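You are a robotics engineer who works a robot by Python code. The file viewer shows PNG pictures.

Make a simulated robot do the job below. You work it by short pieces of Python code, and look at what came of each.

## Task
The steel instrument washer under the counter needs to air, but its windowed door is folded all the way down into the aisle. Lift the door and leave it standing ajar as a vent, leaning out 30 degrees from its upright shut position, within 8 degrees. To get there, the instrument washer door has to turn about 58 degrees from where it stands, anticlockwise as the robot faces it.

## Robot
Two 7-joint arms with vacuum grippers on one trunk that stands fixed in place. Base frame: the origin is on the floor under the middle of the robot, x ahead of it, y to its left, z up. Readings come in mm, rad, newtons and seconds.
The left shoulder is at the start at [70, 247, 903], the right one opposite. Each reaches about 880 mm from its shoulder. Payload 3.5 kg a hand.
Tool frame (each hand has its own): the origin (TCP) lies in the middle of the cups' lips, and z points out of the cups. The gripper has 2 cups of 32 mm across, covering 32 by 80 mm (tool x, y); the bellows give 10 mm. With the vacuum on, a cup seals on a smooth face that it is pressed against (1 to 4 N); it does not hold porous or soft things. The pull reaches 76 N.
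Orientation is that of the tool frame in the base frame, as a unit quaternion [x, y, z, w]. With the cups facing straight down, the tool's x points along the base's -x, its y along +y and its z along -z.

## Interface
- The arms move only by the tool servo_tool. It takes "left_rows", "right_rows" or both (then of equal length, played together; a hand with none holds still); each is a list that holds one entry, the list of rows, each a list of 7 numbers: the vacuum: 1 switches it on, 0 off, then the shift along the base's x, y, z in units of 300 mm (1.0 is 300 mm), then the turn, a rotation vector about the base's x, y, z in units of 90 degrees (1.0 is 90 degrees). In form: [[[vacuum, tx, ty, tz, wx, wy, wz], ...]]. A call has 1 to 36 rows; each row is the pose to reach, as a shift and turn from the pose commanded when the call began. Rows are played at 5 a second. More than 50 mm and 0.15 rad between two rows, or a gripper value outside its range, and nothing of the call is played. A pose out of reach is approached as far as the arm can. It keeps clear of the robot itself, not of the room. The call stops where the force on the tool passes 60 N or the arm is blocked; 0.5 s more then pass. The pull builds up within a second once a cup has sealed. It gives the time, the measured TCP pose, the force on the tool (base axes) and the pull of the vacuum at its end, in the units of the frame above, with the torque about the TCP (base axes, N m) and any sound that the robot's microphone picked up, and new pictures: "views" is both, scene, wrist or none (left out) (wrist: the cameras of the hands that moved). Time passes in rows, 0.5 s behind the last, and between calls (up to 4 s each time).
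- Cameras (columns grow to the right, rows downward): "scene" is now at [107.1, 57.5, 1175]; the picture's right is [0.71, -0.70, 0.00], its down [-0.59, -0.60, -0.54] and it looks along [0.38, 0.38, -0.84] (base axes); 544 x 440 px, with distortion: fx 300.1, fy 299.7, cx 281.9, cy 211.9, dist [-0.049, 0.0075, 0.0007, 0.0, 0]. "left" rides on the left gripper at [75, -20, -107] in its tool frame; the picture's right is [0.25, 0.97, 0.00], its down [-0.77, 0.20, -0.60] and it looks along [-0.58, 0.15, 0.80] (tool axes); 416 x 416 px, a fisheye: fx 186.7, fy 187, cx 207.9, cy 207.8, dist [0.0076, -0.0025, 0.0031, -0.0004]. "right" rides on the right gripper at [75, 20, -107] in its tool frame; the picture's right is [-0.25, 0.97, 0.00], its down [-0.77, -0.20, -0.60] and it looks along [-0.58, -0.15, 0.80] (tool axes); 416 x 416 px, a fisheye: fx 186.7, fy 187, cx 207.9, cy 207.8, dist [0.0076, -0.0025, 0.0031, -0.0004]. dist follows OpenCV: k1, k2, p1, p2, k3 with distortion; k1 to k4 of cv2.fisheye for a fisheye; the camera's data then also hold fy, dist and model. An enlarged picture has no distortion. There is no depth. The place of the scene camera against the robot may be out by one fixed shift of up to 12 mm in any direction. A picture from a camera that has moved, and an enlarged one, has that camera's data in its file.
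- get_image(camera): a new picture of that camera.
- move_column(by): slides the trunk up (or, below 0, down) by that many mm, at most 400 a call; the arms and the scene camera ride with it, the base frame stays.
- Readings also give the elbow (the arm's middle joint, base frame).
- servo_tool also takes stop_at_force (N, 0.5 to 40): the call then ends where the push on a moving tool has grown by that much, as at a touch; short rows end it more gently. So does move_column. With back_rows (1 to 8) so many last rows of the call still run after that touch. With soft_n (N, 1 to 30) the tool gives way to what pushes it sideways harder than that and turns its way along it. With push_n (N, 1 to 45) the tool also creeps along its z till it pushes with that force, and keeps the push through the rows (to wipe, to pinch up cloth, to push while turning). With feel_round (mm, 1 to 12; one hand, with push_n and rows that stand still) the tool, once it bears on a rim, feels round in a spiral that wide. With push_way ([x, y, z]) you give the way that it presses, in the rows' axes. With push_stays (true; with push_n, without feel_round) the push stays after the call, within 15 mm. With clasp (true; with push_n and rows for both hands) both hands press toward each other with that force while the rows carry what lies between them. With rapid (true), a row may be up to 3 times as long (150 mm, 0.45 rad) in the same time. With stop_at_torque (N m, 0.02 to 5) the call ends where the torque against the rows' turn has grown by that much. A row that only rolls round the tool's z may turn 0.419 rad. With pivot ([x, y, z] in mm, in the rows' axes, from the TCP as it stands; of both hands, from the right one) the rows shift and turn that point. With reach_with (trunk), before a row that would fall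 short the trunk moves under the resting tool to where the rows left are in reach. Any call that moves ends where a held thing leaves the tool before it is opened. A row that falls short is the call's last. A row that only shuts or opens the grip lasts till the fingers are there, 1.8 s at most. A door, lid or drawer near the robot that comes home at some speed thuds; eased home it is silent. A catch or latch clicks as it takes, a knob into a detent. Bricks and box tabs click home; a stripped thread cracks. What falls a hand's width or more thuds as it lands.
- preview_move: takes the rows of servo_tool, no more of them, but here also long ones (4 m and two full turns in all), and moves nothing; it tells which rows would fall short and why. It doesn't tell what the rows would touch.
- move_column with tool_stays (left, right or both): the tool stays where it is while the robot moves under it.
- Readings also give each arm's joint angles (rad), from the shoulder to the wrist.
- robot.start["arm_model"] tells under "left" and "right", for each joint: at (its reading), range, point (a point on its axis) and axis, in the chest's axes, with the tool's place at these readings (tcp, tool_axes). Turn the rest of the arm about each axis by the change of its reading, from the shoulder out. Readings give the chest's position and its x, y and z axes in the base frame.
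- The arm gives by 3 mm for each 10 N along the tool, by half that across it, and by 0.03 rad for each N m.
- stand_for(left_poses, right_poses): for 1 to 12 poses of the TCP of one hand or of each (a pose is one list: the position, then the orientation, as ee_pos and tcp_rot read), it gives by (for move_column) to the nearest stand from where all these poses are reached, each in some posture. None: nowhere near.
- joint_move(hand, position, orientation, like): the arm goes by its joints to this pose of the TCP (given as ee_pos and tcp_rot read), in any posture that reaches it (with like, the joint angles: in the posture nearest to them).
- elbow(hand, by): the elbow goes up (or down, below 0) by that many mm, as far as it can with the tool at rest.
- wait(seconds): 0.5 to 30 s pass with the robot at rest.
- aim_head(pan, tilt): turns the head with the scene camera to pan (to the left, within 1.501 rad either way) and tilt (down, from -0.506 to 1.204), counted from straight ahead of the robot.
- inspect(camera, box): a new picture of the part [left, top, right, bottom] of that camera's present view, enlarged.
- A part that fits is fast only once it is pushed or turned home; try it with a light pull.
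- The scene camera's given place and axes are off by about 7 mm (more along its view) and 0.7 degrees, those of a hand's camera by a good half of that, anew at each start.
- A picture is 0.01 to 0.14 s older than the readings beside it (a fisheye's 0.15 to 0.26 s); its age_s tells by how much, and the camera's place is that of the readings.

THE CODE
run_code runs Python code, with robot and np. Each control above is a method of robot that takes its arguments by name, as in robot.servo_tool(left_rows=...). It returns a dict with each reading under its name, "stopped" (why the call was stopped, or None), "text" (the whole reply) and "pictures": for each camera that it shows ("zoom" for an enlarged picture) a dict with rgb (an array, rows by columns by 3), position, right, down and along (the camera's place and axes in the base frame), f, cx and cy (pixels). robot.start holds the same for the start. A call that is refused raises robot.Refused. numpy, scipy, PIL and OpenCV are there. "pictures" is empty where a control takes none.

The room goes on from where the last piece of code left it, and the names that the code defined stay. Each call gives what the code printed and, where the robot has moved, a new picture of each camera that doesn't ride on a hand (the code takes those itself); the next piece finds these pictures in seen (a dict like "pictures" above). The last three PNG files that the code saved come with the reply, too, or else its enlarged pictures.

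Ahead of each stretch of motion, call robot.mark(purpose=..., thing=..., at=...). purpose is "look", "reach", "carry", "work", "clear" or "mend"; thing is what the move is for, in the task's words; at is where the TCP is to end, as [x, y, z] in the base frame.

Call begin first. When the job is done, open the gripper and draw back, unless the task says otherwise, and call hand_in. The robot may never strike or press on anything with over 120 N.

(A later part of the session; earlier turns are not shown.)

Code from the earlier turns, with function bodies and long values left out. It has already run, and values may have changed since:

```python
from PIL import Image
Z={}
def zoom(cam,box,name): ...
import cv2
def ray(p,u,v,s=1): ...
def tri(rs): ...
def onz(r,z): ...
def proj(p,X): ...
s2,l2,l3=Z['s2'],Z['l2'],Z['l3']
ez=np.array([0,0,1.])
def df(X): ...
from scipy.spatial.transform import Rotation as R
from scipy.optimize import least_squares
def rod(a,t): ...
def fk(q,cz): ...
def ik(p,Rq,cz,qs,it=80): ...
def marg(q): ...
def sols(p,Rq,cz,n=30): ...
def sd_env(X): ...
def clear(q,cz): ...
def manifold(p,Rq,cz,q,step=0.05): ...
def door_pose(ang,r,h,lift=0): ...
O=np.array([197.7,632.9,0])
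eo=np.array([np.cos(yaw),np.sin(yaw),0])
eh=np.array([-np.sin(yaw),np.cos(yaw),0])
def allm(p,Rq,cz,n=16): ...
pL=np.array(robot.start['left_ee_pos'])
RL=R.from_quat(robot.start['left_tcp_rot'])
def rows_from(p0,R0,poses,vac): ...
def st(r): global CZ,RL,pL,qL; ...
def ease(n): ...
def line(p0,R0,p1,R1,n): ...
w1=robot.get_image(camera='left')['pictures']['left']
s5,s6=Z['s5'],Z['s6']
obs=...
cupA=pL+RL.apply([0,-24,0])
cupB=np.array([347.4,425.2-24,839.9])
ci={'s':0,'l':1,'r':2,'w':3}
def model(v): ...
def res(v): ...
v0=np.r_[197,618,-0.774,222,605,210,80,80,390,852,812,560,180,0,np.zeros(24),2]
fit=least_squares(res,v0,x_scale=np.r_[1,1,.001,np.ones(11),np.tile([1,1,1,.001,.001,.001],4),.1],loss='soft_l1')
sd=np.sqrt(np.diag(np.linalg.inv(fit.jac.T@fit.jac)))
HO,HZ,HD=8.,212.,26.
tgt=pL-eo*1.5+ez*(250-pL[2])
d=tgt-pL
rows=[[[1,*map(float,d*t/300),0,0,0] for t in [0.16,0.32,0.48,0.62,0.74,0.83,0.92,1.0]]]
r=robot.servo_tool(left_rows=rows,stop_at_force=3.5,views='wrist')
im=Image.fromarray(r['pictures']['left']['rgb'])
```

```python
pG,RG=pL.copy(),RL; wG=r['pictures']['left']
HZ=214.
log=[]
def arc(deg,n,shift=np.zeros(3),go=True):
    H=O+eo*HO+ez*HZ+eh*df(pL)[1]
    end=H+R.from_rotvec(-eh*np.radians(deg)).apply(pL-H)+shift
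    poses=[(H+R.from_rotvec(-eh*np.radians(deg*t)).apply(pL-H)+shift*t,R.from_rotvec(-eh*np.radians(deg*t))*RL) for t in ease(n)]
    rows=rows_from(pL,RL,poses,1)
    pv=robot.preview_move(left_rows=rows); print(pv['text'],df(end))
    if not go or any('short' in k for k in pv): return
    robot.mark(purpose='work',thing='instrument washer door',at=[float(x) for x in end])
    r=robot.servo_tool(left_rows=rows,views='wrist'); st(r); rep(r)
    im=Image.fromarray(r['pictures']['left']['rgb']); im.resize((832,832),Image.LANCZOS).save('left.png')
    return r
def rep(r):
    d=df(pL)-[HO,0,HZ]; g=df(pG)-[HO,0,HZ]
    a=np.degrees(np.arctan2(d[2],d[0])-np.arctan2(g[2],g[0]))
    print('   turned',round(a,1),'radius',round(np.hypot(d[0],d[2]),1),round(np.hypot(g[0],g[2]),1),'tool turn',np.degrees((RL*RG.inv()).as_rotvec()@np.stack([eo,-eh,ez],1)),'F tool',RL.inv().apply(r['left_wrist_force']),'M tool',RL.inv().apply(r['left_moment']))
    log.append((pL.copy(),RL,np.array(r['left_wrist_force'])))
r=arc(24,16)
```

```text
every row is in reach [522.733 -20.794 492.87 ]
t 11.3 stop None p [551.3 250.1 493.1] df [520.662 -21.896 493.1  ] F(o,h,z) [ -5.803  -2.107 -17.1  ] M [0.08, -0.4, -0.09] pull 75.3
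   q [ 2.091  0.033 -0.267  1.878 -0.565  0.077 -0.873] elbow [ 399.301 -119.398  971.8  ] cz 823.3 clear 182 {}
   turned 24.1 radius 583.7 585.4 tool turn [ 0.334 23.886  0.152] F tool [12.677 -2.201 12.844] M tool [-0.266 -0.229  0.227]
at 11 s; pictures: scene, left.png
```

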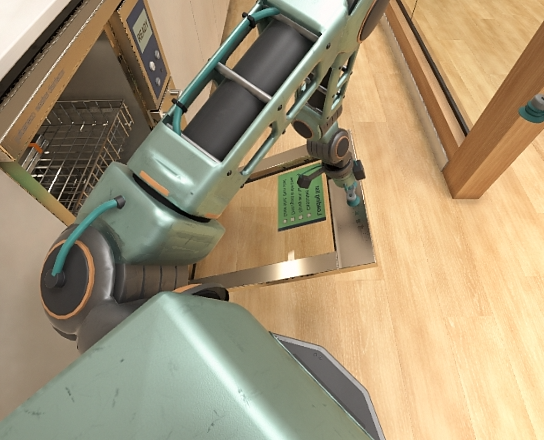

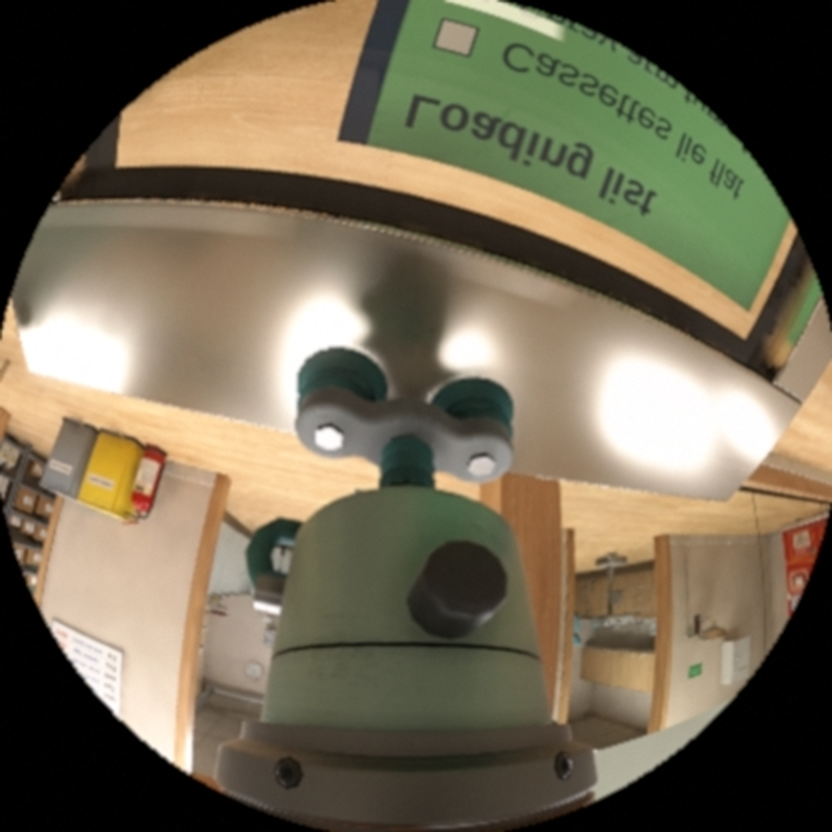

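```python
HZ=210.
r=arc(24,16,shift=RL.apply([1.8,-0.3,0]))
zoom('scene',[0,0,300,240],'s7')
```

```text
every row is in reach [359.574 -22.196 676.357]
t 15.0 stop None p [438.7 362.6 676.6] df [361.493 -21.585 676.6  ] F(o,h,z) [  1.265  -3.114 -17.8  ] M [-0.02, -0.18, 0.05] pull 75.8
   q [ 2.658  0.443 -0.777  2.272 -0.948 -0.192 -1.442] elbow [ 177.817 -126.645 1090.5  ] cz 823.3 clear 157 {}
   turned 48.0 radius 585.4 585.7 tool turn [ 0.132 47.876  0.025] F tool [12.781 -3.177 12.438] M tool [-0.111 -0.142  0.053]
s7 (442, 544, 3) {'position': array([ 108.1,   58.4, 1094.6]), 'right': array([ 0.709, -0.705, -0.   ]), 'down': array([-0.593, -0.596, -0.541]), 'along': array([ 0.382,  0.384, -0.841]), 'f': 513.0, 'cx': 512.1, 'cy': 388.9, 'age_s': 0.025}
at 15 s; pictures: scene, left.png, s7.png
```

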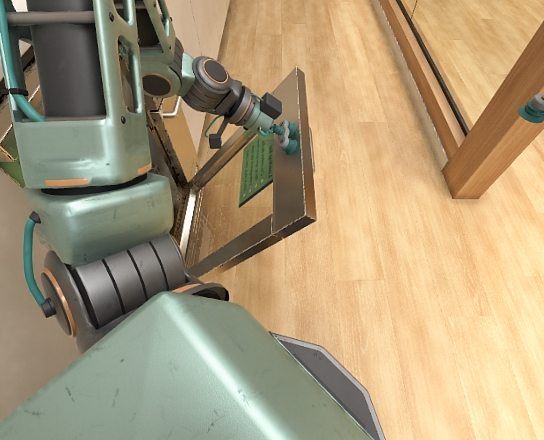

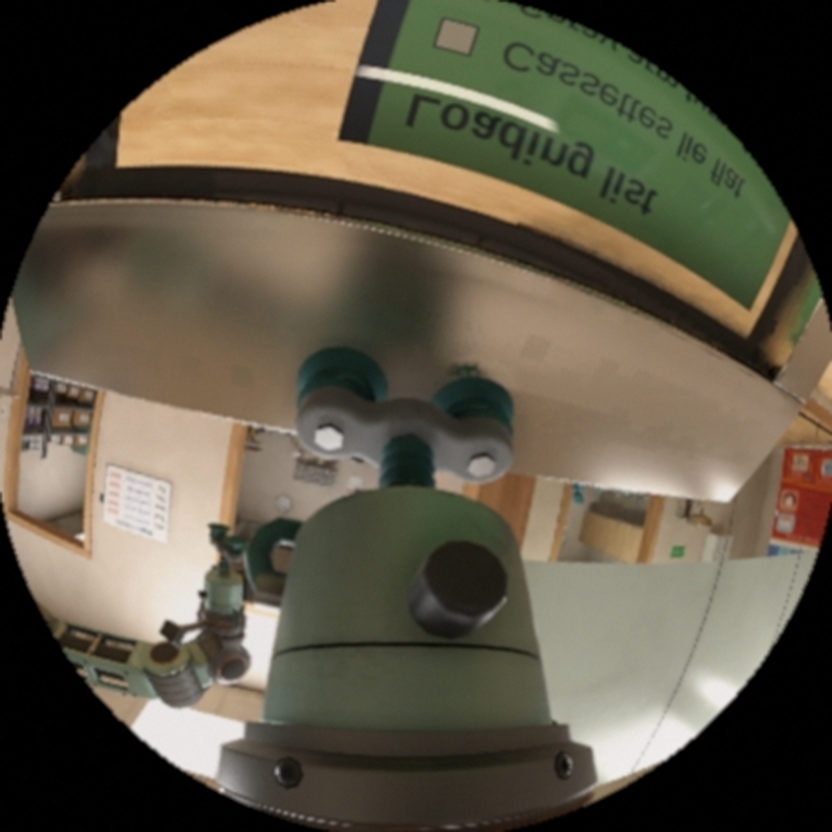

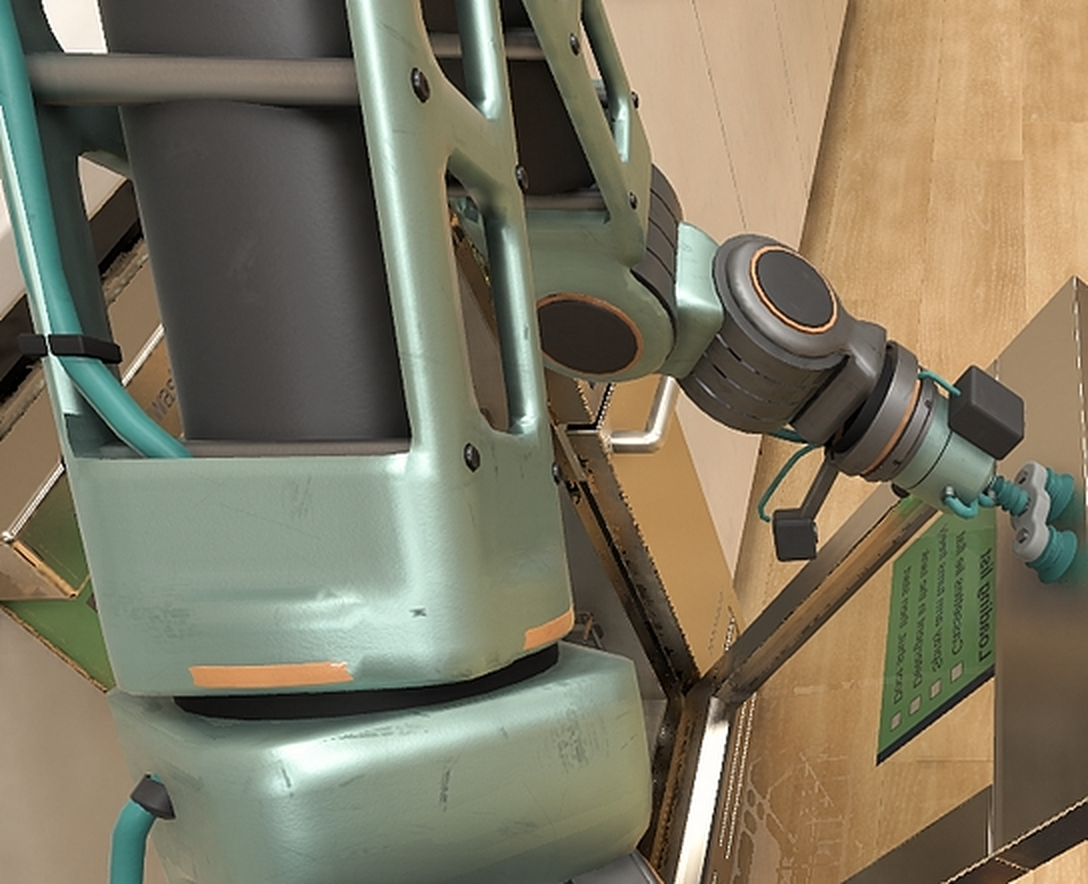

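```python
s7=Z['s7']; es=fit.x[14:20]
def sray(p,u,v,s=2):
    o,d=ray(p,u,v,s); return o+es[:3],R.from_rotvec(es[3:]).apply(d)
x,Rm,J,A=fk(qL,CZ); print('fk err',x-pL)
c,e=tri([sray(s7,585,334),(J[4],A[4])]); print('half width',np.linalg.norm(c-J[4]),e)
for uv in [(672,340),(610,381),(642,340)]:
    o,d=sray(s7,*uv); X=o+d*((c-o)@A[4])/(d@A[4]); print('radius',np.linalg.norm(X-c))
H=O+eo*HO+ez*HZ+eh*df(pL)[1]; q=qL.copy()
for a in range(1,11):
    Ra=R.from_rotvec(-eh*np.radians(a)); p=H+Ra.apply(pL-H); q,ok=ik(p,Ra*RL,CZ,q); x,Rm,J,A=fk(q,CZ)
    if a>=6: print(a,ok,np.round(df(p)),'j5',np.round(df(J[4])),'axis.o',round(A[4]@eo,2),'el',np.round(df(J[3])),np.round(q,2))
    if a==8: q8,p8,R8=q.copy(),p.copy(),Ra*RL
q=q8
for dz in range(20,201,20):
    q,ok=ik(p8+ez*dz,R8,CZ,q); J=fk(q,CZ)[2]
    if dz%40==0: print(dz,ok,np.round(df(J[4])),np.round(df(J[3])),np.round(q,2))
```

```text
fk err [-0.154 -0.218  2.138]
half width 42.12081491625655 [0.2, 0.2]
radius 34.79491594611729
radius 27.96209137541231
radius 22.575976383629712
6 True [311. -22. 711.] j5 [ 93. -50. 857.] axis.o -0.26 el [ 121. -140. 1097.] [ 2.8   0.53 -0.98  2.27 -1.03 -0.36 -1.51]
7 True [302. -22. 716.] j5 [ 82. -52. 858.] axis.o -0.29 el [ 112. -143. 1097.] [ 2.83  0.54 -1.01  2.27 -1.05 -0.39 -1.51]
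8 True [293. -22. 721.] j5 [ 71. -55. 858.] axis.o -0.32 el [ 104. -146. 1097.] [ 2.85  0.55 -1.05  2.26 -1.07 -0.42 -1.52]
9 True [284. -22. 726.] j5 [ 61. -57. 859.] axis.o -0.35 el [  95. -149. 1097.] [ 2.87  0.56 -1.08  2.25 -1.08 -0.45 -1.52]
10 True [275. -22. 731.] j5 [ 51. -59. 859.] axis.o -0.38 el [  87. -152. 1097.] [ 2.9   0.57 -1.12  2.25 -1.1  -0.48 -1.52]
40 True [ 71. -58. 894.] [ 106. -177. 1120.] [ 2.93  0.47 -1.07  2.25 -1.09 -0.49 -1.41]
80 True [ 70. -61. 928.] [ 120. -203. 1138.] [ 2.97  0.38 -1.1   2.22 -1.17 -0.54 -1.28]
120 True [ 68. -61. 962.] [ 140. -222. 1150.] [ 2.97  0.29 -1.15  2.17 -1.3  -0.58 -1.14]
160 True [ 65. -59. 996.] [ 156. -237. 1158.] [ 2.97  0.23 -1.19  2.1  -1.44 -0.6  -0.98]
200 False [  77.  -51. 1023.] [ 168. -248. 1162.] [ 2.97  0.18 -1.16  2.03 -1.47 -0.59 -0.86]
at 15 s; pictures: none, as the robot has not moved
```

```python
H=O+eo*HO+ez*HZ+eh*df(pL)[1]; deg=7.2; poses=[]
for t in ease(9):
    Ra=R.from_rotvec(-eh*np.radians(deg*t)); poses.append((H+Ra.apply(pL-H)+(Ra*RL).apply([1.8*t,-0.4*t,0]),Ra*RL))
pe,Re=poses[-1]
poses+=[(pe+Re.apply([0,0,d]),Re) for d in (0.5,2.0,3.5)]
rows=rows_from(pL,RL,poses,1)
pv=robot.preview_move(left_rows=rows); print(pv['text'])
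if not any('short' in k for k in pv):
    robot.mark(purpose='work',thing='instrument washer door',at=[float(x) for x in pe])
    r=robot.servo_tool(left_rows=rows,views='wrist'); st(r); rep(r)
    zoom('scene',[100,0,360,290],'s8')
```

```text
every row is in reach
t 17.4 stop None p [397.1 405.  716.1] df [302.098 -20.877 716.1  ] F(o,h,z) [  0.214   0.777 -11.4  ] M [-0.01, -0.09, -0.02] pull 75.4
   q [ 2.719  0.48  -1.061  2.262 -1.21  -0.377 -1.497] elbow [ 148.531 -131.525 1095.1  ] cz 823.5 clear 81 {}
   turned 55.0 radius 585.3 585.7 tool turn [ 0.226 55.188  0.16 ] F tool [9.461 0.735 6.369] M tool [-0.014 -0.071  0.058]
s8 (442, 544, 3) {'position': array([ 107.7,   58.6, 1094.8]), 'right': array([ 0.71 , -0.705,  0.   ]), 'down': array([-0.592, -0.597, -0.542]), 'along': array([ 0.382,  0.384, -0.841]), 'f': 440.2, 'cx': 352.0, 'cy': 324.5, 'age_s': 0.03}
at 17 s; pictures: scene, s8.png
```

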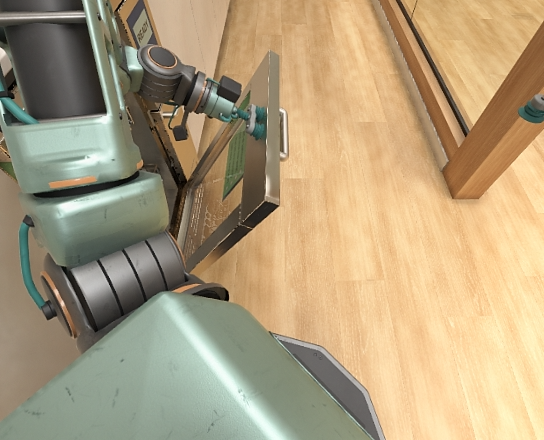

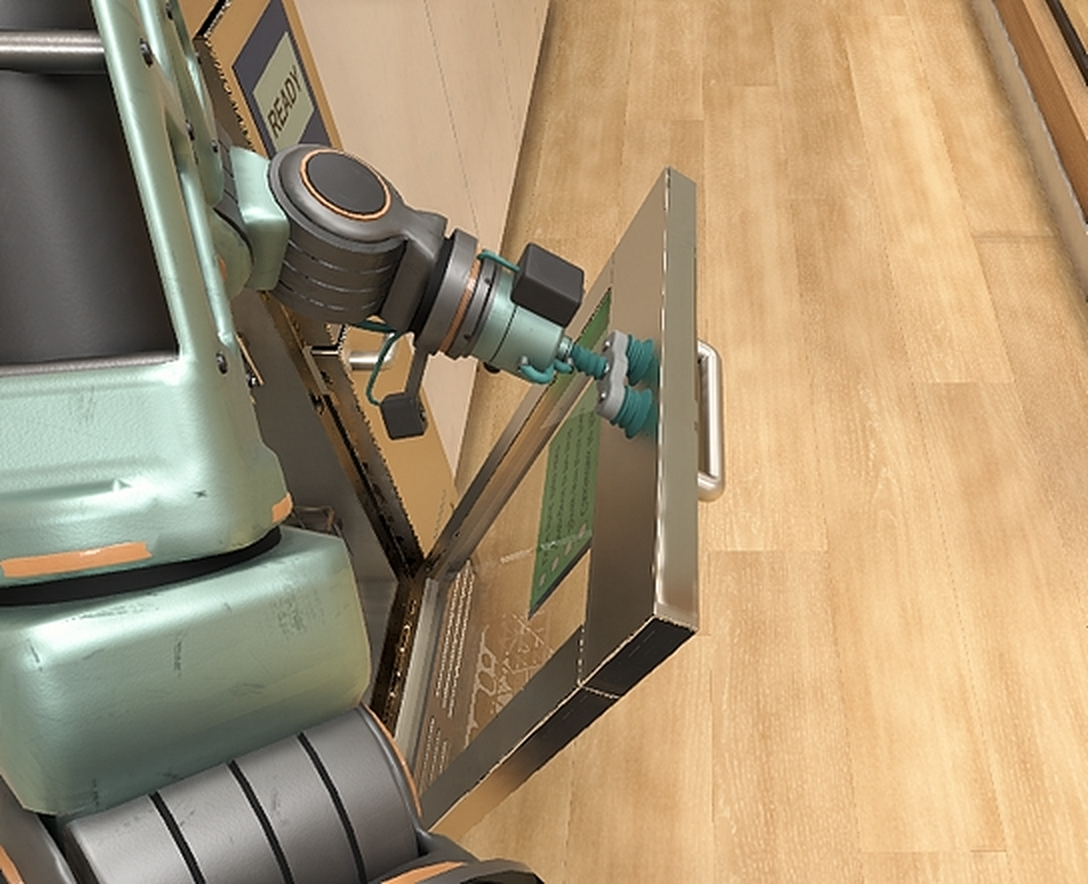

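```python
wN=robot.get_image(camera='left')['pictures']['left']
def feat(p,uv):
    g=cv2.cvtColor(p['rgb'],cv2.COLOR_RGB2GRAY).astype(np.float32)
    return cv2.cornerSubPix(g,np.array([[uv]],np.float32),(4,4),(-1,-1),(3,50,1e-3))[0,0]
for nm,p in [('grip',wG),('now',wN)]:
    a=feat(p,(15,185)); b=feat(p,(365,250)); print(nm,a,b,np.degrees(np.arccos(ray(p,*a)[1]@ray(p,*b)[1])))
s8=Z['s8']
def onh(r_,h):
    o,d=r_; return df(o+d*(h-df(o)[1])/(d@eh))
a=onh(sray(s8,668,166),201.5); b=onh(sray(s8,656,616),-212.4); c=onh(sray(s8,420,826),-212.4); d=onh(sray(s8,424,562),201.5)
print(a,b,c,d)
print('lean',np.degrees(np.arctan2(*(b-c)[[0,2]])),np.degrees(np.arctan2(*(a-d)[[0,2]])))
```

```text
grip [ 14.96  185.086] [363.346 252.43 ] 107.95660845927603
now [ 13.275 183.096] [363.744 250.862] 108.62276683259572
[317.253 201.5   737.031] [ 317.471 -212.4    734.324] [ 123.405 -212.4    453.427] [  6.929 201.5   259.49 ]
lean 34.63982572995036 33.017402744108814
at 17 s; pictures: none, as the robot has not moved
```

```python
w48=np.array(Image.open('left.png').resize((416,416),Image.LANCZOS))
def prep(rgb):
    g=cv2.cvtColor(rgb,cv2.COLOR_RGB2GRAY).astype(np.float32); m=cv2.GaussianBlur(g,(0,0),6)
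    return np.clip(128+200*(g-m)/(m+5),0,255).astype(np.uint8)
g0=prep(wG['rgb']); mask=np.zeros_like(g0); cv2.fillPoly(mask,[np.array([[200,10],[270,25],[360,90],[350,120],[195,68]])],255)
f0=cv2.goodFeaturesToTrack(g0,60,0.02,5,mask=mask)
for nm,im in [('48',w48),('now',wN['rgb'])]:
    f1,ok,_=cv2.calcOpticalFlowPyrLK(g0,prep(im),f0,None,winSize=(15,15),maxLevel=1)
    X=np.array([onz(ray(wG,*f[0]),238) for f in f0])
    s=least_squares(lambda t:(proj(wG,X+RG.apply(t))-f1[:,0]).ravel(),np.zeros(3),loss='soft_l1',f_scale=.3)
    print(nm,'door shift in tool frame',s.x,np.abs(s.fun).mean(),np.median(f1-f0,axis=0))
print(np.round(RL.inv().apply(pL-pe),2))
```

```text
48 door shift in tool frame [ 0.519 -0.125  0.858] 0.1652677719313977 [[-0.349 -0.608]]
now door shift in tool frame [ 0.624 -0.005  0.577] 1.0280205013105803 [[-0.042 -0.729]]
[-1.87  1.09  2.19]
at 17 s; pictures: none, as the robot has not moved
```

```python
d=RL.apply([1.2,0,2.2]); pb=pL.copy()
robot.mark(purpose='work',thing='instrument washer door',at=[float(x) for x in pL])
r=robot.servo_tool(left_rows=[[[1,*map(float,d*t/300),0,0,0] for t in (0.6,1,1)]]); st(r); rep(r)
print(RL.inv().apply(pL-pb))
```

```text
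t 18.1 stop None p [397.2 404.9 715.9] df [302.239 -20.877 715.9  ] F(o,h,z) [-2.471  1.774 -1.6  ] M [-0.05, 0.03, 0.02] pull 75.1
   q [ 2.716  0.482 -1.058  2.26  -1.208 -0.375 -1.496] elbow [ 149.305 -133.153 1094.8  ] cz 823.3 clear 81 {}
   turned 55.0 radius 585.2 585.7 tool turn [ 0.226 55.188  0.16 ] F tool [ 2.685  1.779 -1.197] M tool [ 0.014 -0.014 -0.058]
[ 0.091 -0.002  0.227]
at 18 s; pictures: scene
```

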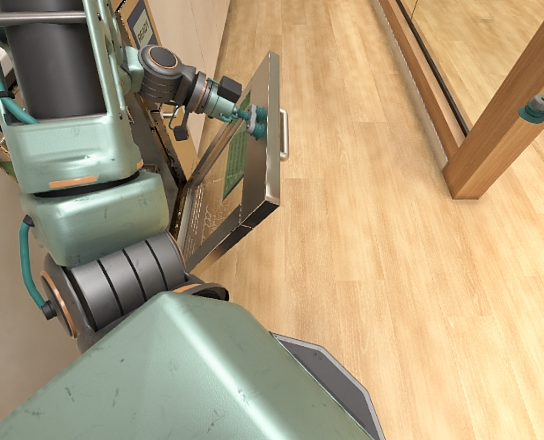

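```python
def outpath(dout,dh,dz,rot,n=14):
    ps=[]
    for t in ease(n):
        s=max(0,(t-0.15)/0.85)**1.5
        ps.append((pL+ez*dz*t+eo*dout*s+eh*dh*s,R.from_rotvec(eh*np.radians(rot*s))*RL))
    return ps
ps=outpath(90,40,170,12); q=qL.copy()
for p,Rq in ps:
    q,ok=ik(p,Rq,CZ,q); J=fk(q,CZ)[2]
    lip=[RL.inv().apply(p+Rq.apply([sx,0,0])-pL)[[0,2]] for sx in (16,-16)]
    print(ok,np.round(df(p)),'j5',np.round(df(J[4])),'el',np.round(df(J[3])),round(marg(q),2),np.round(lip).tolist())
rows_out=rows_from(pL,RL,[(pL,RL)]*3+ps,0)
print(robot.preview_move(left_rows=rows_out)['text'])
```

```text
True [302. -21. 718.] j5 [ 81. -51. 858.] el [ 147. -132. 1094.] 0.25 [[14.0, -1.0], [-18.0, -1.0]]
True [302. -21. 724.] j5 [ 81. -51. 864.] el [ 147. -136. 1098.] 0.24 [[9.0, -5.0], [-23.0, -5.0]]
True [302. -21. 734.] j5 [ 81. -53. 873.] el [ 148. -144. 1105.] 0.21 [[0.0, -10.0], [-32.0, -10.0]]
True [303. -20. 748.] j5 [ 82. -53. 886.] el [ 150. -155. 1113.] 0.19 [[-11.0, -17.0], [-43.0, -17.0]]
True [308. -18. 764.] j5 [ 87. -52. 902.] el [ 155. -167. 1122.] 0.16 [[-27.0, -22.0], [-59.0, -21.0]]
True [316. -15. 782.] j5 [ 96. -48. 922.] el [ 164. -182. 1132.] 0.14 [[-47.0, -25.0], [-79.0, -24.0]]
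True [326. -10. 801.] j5 [108. -44. 943.] el [ 174. -196. 1140.] 0.12 [[-68.0, -27.0], [-100.0, -25.0]]
True [338.  -5. 820.] j5 [123. -38. 965.] el [ 184. -210. 1147.] 0.1 [[-91.0, -27.0], [-123.0, -25.0]]
True [351.   1. 838.] j5 [139. -31. 986.] el [ 194. -221. 1152.] 0.1 [[-113.0, -27.0], [-145.0, -23.0]]
True [364.   7. 854.] j5 [ 154.  -24. 1006.] el [ 202. -229. 1155.] 0.09 [[-134.0, -25.0], [-165.0, -20.0]]
True [375.  12. 867.] j5 [ 168.  -18. 1022.] el [ 209. -234. 1157.] 0.09 [[-151.0, -23.0], [-183.0, -18.0]]
True [384.  16. 877.] j5 [ 179.  -14. 1034.] el [ 213. -237. 1157.] 0.09 [[-165.0, -21.0], [-196.0, -15.0]]
True [390.  18. 884.] j5 [ 187.  -11. 1042.] el [ 216. -239. 1158.] 0.09 [[-173.0, -20.0], [-204.0, -14.0]]
True [392.  19. 886.] j5 [ 189.   -9. 1044.] el [ 217. -239. 1158.] 0.09 [[-176.0, -20.0], [-207.0, -13.0]]
every row is in reach
at 18 s; pictures: scene
```

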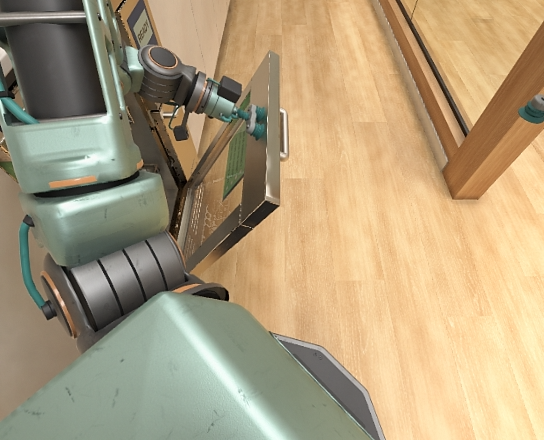

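```python
robot.mark(purpose='clear',thing='instrument washer door',at=[float(x) for x in ps[-1][0]])
r=robot.servo_tool(left_rows=rows_out,views='wrist'); st(r); print(r['text'])
im=Image.fromarray(r['pictures']['left']['rgb']); im.resize((832,832),Image.LANCZOS).save('left.png')
s9=zoom('scene',[100,0,360,290],'s9')
```

```text
t 22.3 stop None p [489.8 368.4 882.4] df [393.621  18.572 882.4  ] F(o,h,z) [ 0.778  0.21  -0.6  ] M [-0.02, 0.02, 0.03] pull 0.1
   q [ 2.883  0.126 -0.829  1.895 -1.182 -0.564 -0.724] elbow [ 211.701 -238.945 1157.3  ] cz 823.2 clear 182 {}
time_s: 22.3
left_ee_pos: [489.8, 368.4, 882.4]
left_tcp_rot: [0.352, 0.853, -0.148, 0.356]
left_wrist_force: [0.7, -0.4, -0.6]
left_moment: [-0.02, 0.02, 0.03]
left_pull: 0.1
left_joint angles: [2.883, 0.126, -0.829, 1.895, -1.182, -0.564, -0.724]
left_elbow: [179.2, 314.2, 1157.3]
right_ee_pos: [560.4, 23.3, 852.4]
right_tcp_rot: [0.0, 1.0, 0.0, 0.0]
right_wrist_force: [0.0, 0.3, -0.5]
right_moment: [0.01, -0.01, -0.01]
right_pull: 0.0
right_joint angles: [2.538, -0.26, 0.618, 1.162, 0.616, -1.295, 0.049]
right_elbow: [283.5, -138.1, 1086.4]
left joints allow a turn about the tool's z of: [2.269, -3.665]
trunk travel left (down, up): [-319.0, 521.0]
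chest position: [0.0, -0.1, 823.2]
chest axes: [[1.0, 0.0, -0.0001], [0.0, 1.0, -0.0002], [0.0001, 0.0002, 1.0]]
head pan, tilt: [0.789, 0.997]
s9 (442, 544, 3) {'position': array([ 107.1,   57.6, 1094.9]), 'right': array([ 0.709, -0.705,  0.   ]), 'down': array([-0.592, -0.596, -0.543]), 'along': array([ 0.383,  0.385, -0.84 ]), 'f': 440.2, 'cx': 352.0, 'cy': 324.5, 'age_s': 0.04}
at 22 s; pictures: scene, left.png, s9.png
```

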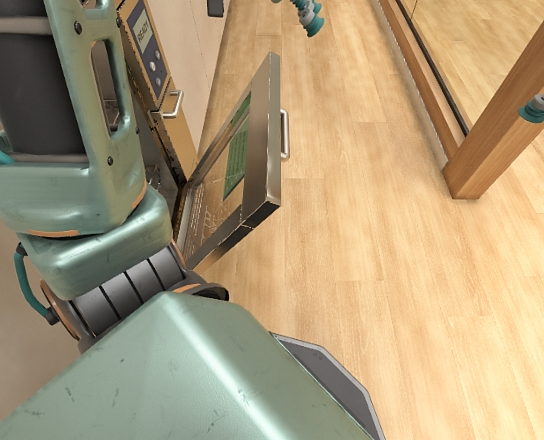

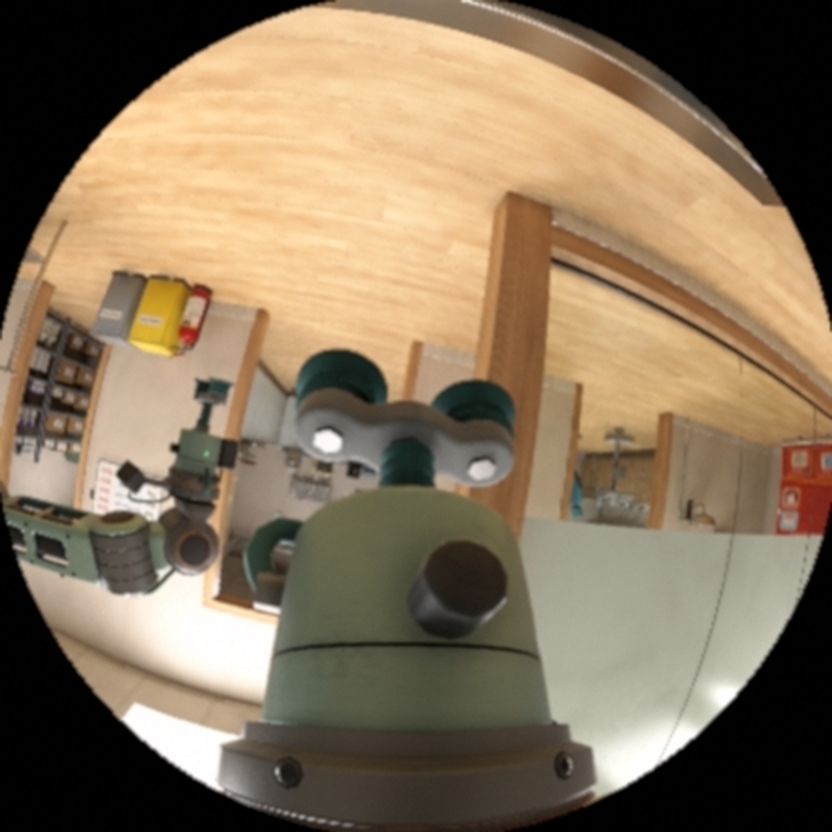

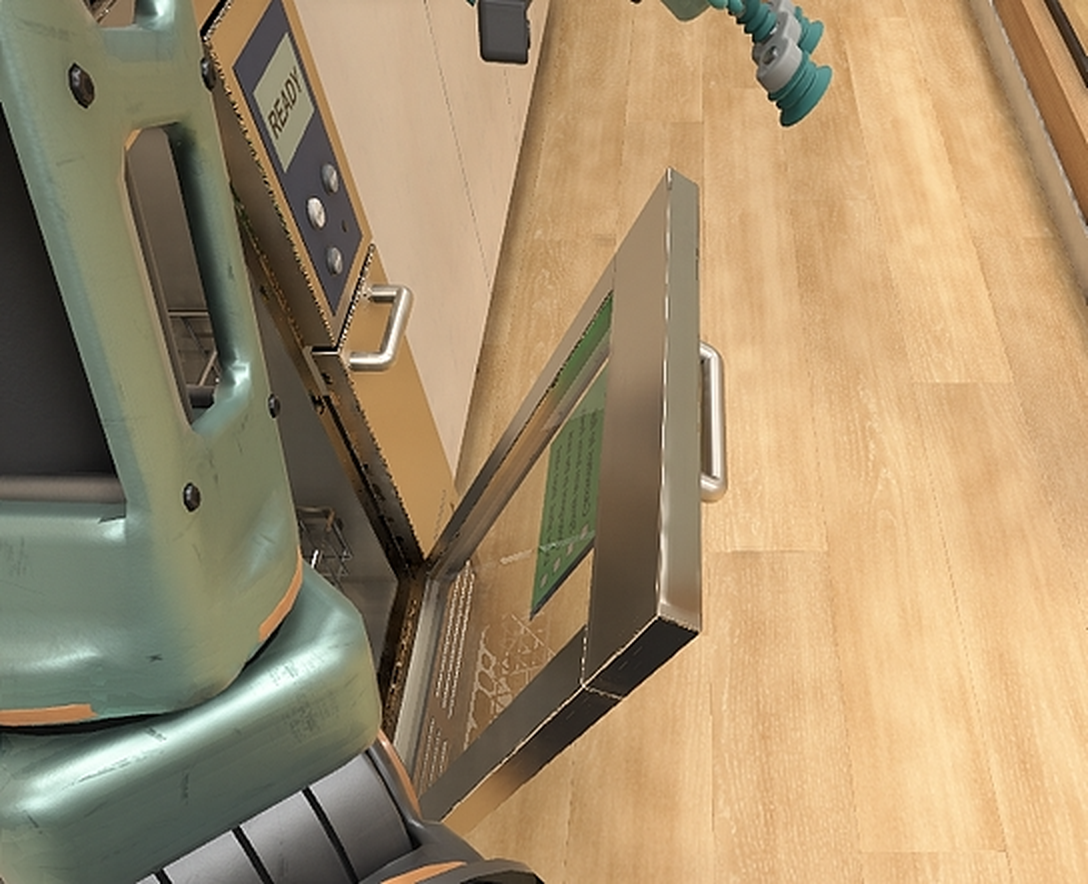

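```python
r=robot.wait(seconds=3)
s10=zoom('scene',[100,0,360,290],'s10')
f0=np.array([[[335,84]],[[329.5,308.5]],[[350,315]],[[357,246]]],np.float32)
f1,ok,_=cv2.calcOpticalFlowPyrLK(prep(s9['rgb']),prep(s10['rgb']),f0,None,winSize=(15,15),maxLevel=1); print((f1-f0)[:,0])
for f,h in zip(f1[:2,0],(201.5,-212.4)):
    x=onh(sray(s10,*f,1),h); d=x-[HO,0,HZ]
    print(x,'lean',90-np.degrees(np.arctan2(d[2],d[0])-np.arcsin(28/np.hypot(d[0],d[2]))))
```

```text
s10 (442, 544, 3) {'position': array([ 107.1,   57.5, 1094.9]), 'right': array([ 0.709, -0.705,  0.   ]), 'down': array([-0.592, -0.596, -0.543]), 'along': array([ 0.383,  0.385, -0.84 ]), 'f': 440.2, 'cx': 352.0, 'cy': 324.5, 'age_s': 0.025}
[[-0.03  -0.025]
 [-0.048  0.058]
 [-0.02  -0.004]
 [-0.022  0.002]]
[319.48 201.5  735.62] lean 33.277451704823456
[ 319.433 -212.4    732.182] lean 33.45168390007273
at 25 s; pictures: scene, s10.png
```

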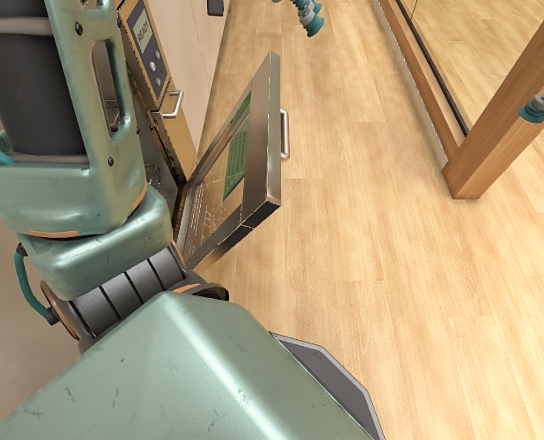

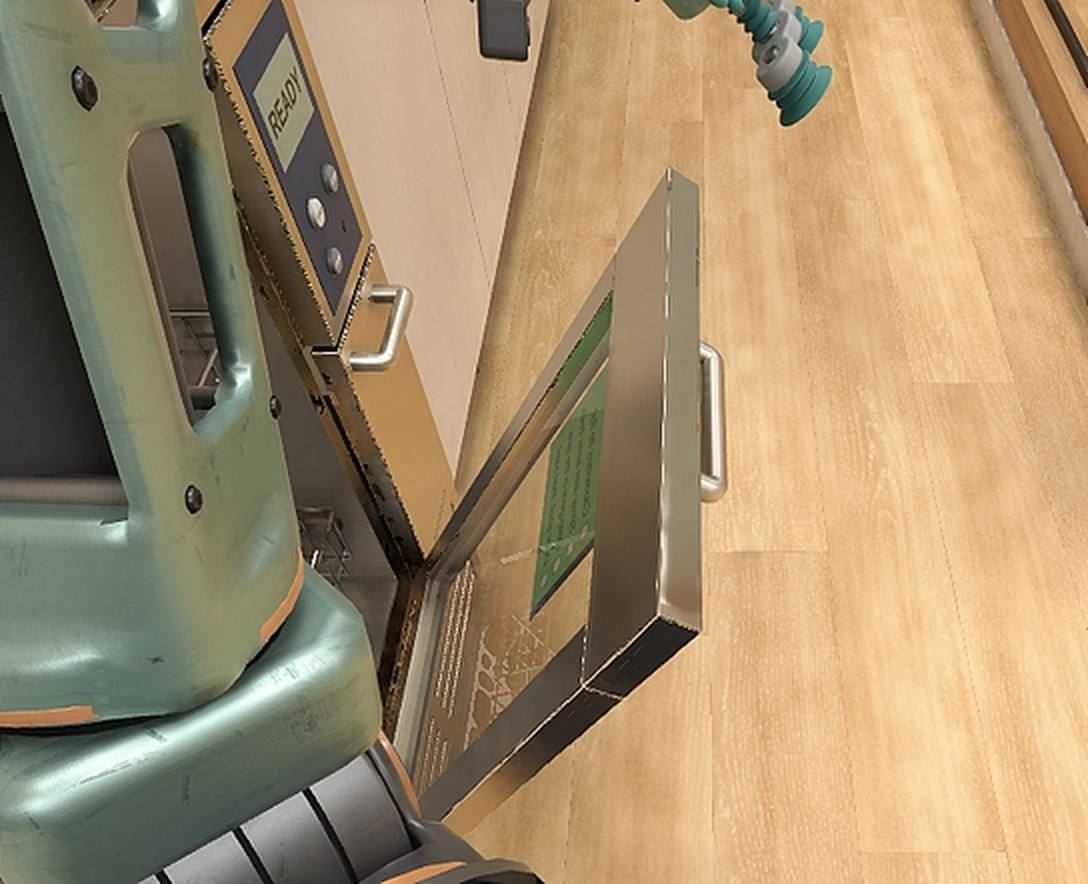

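Request:
hand_in()

```text
Handed in.
```

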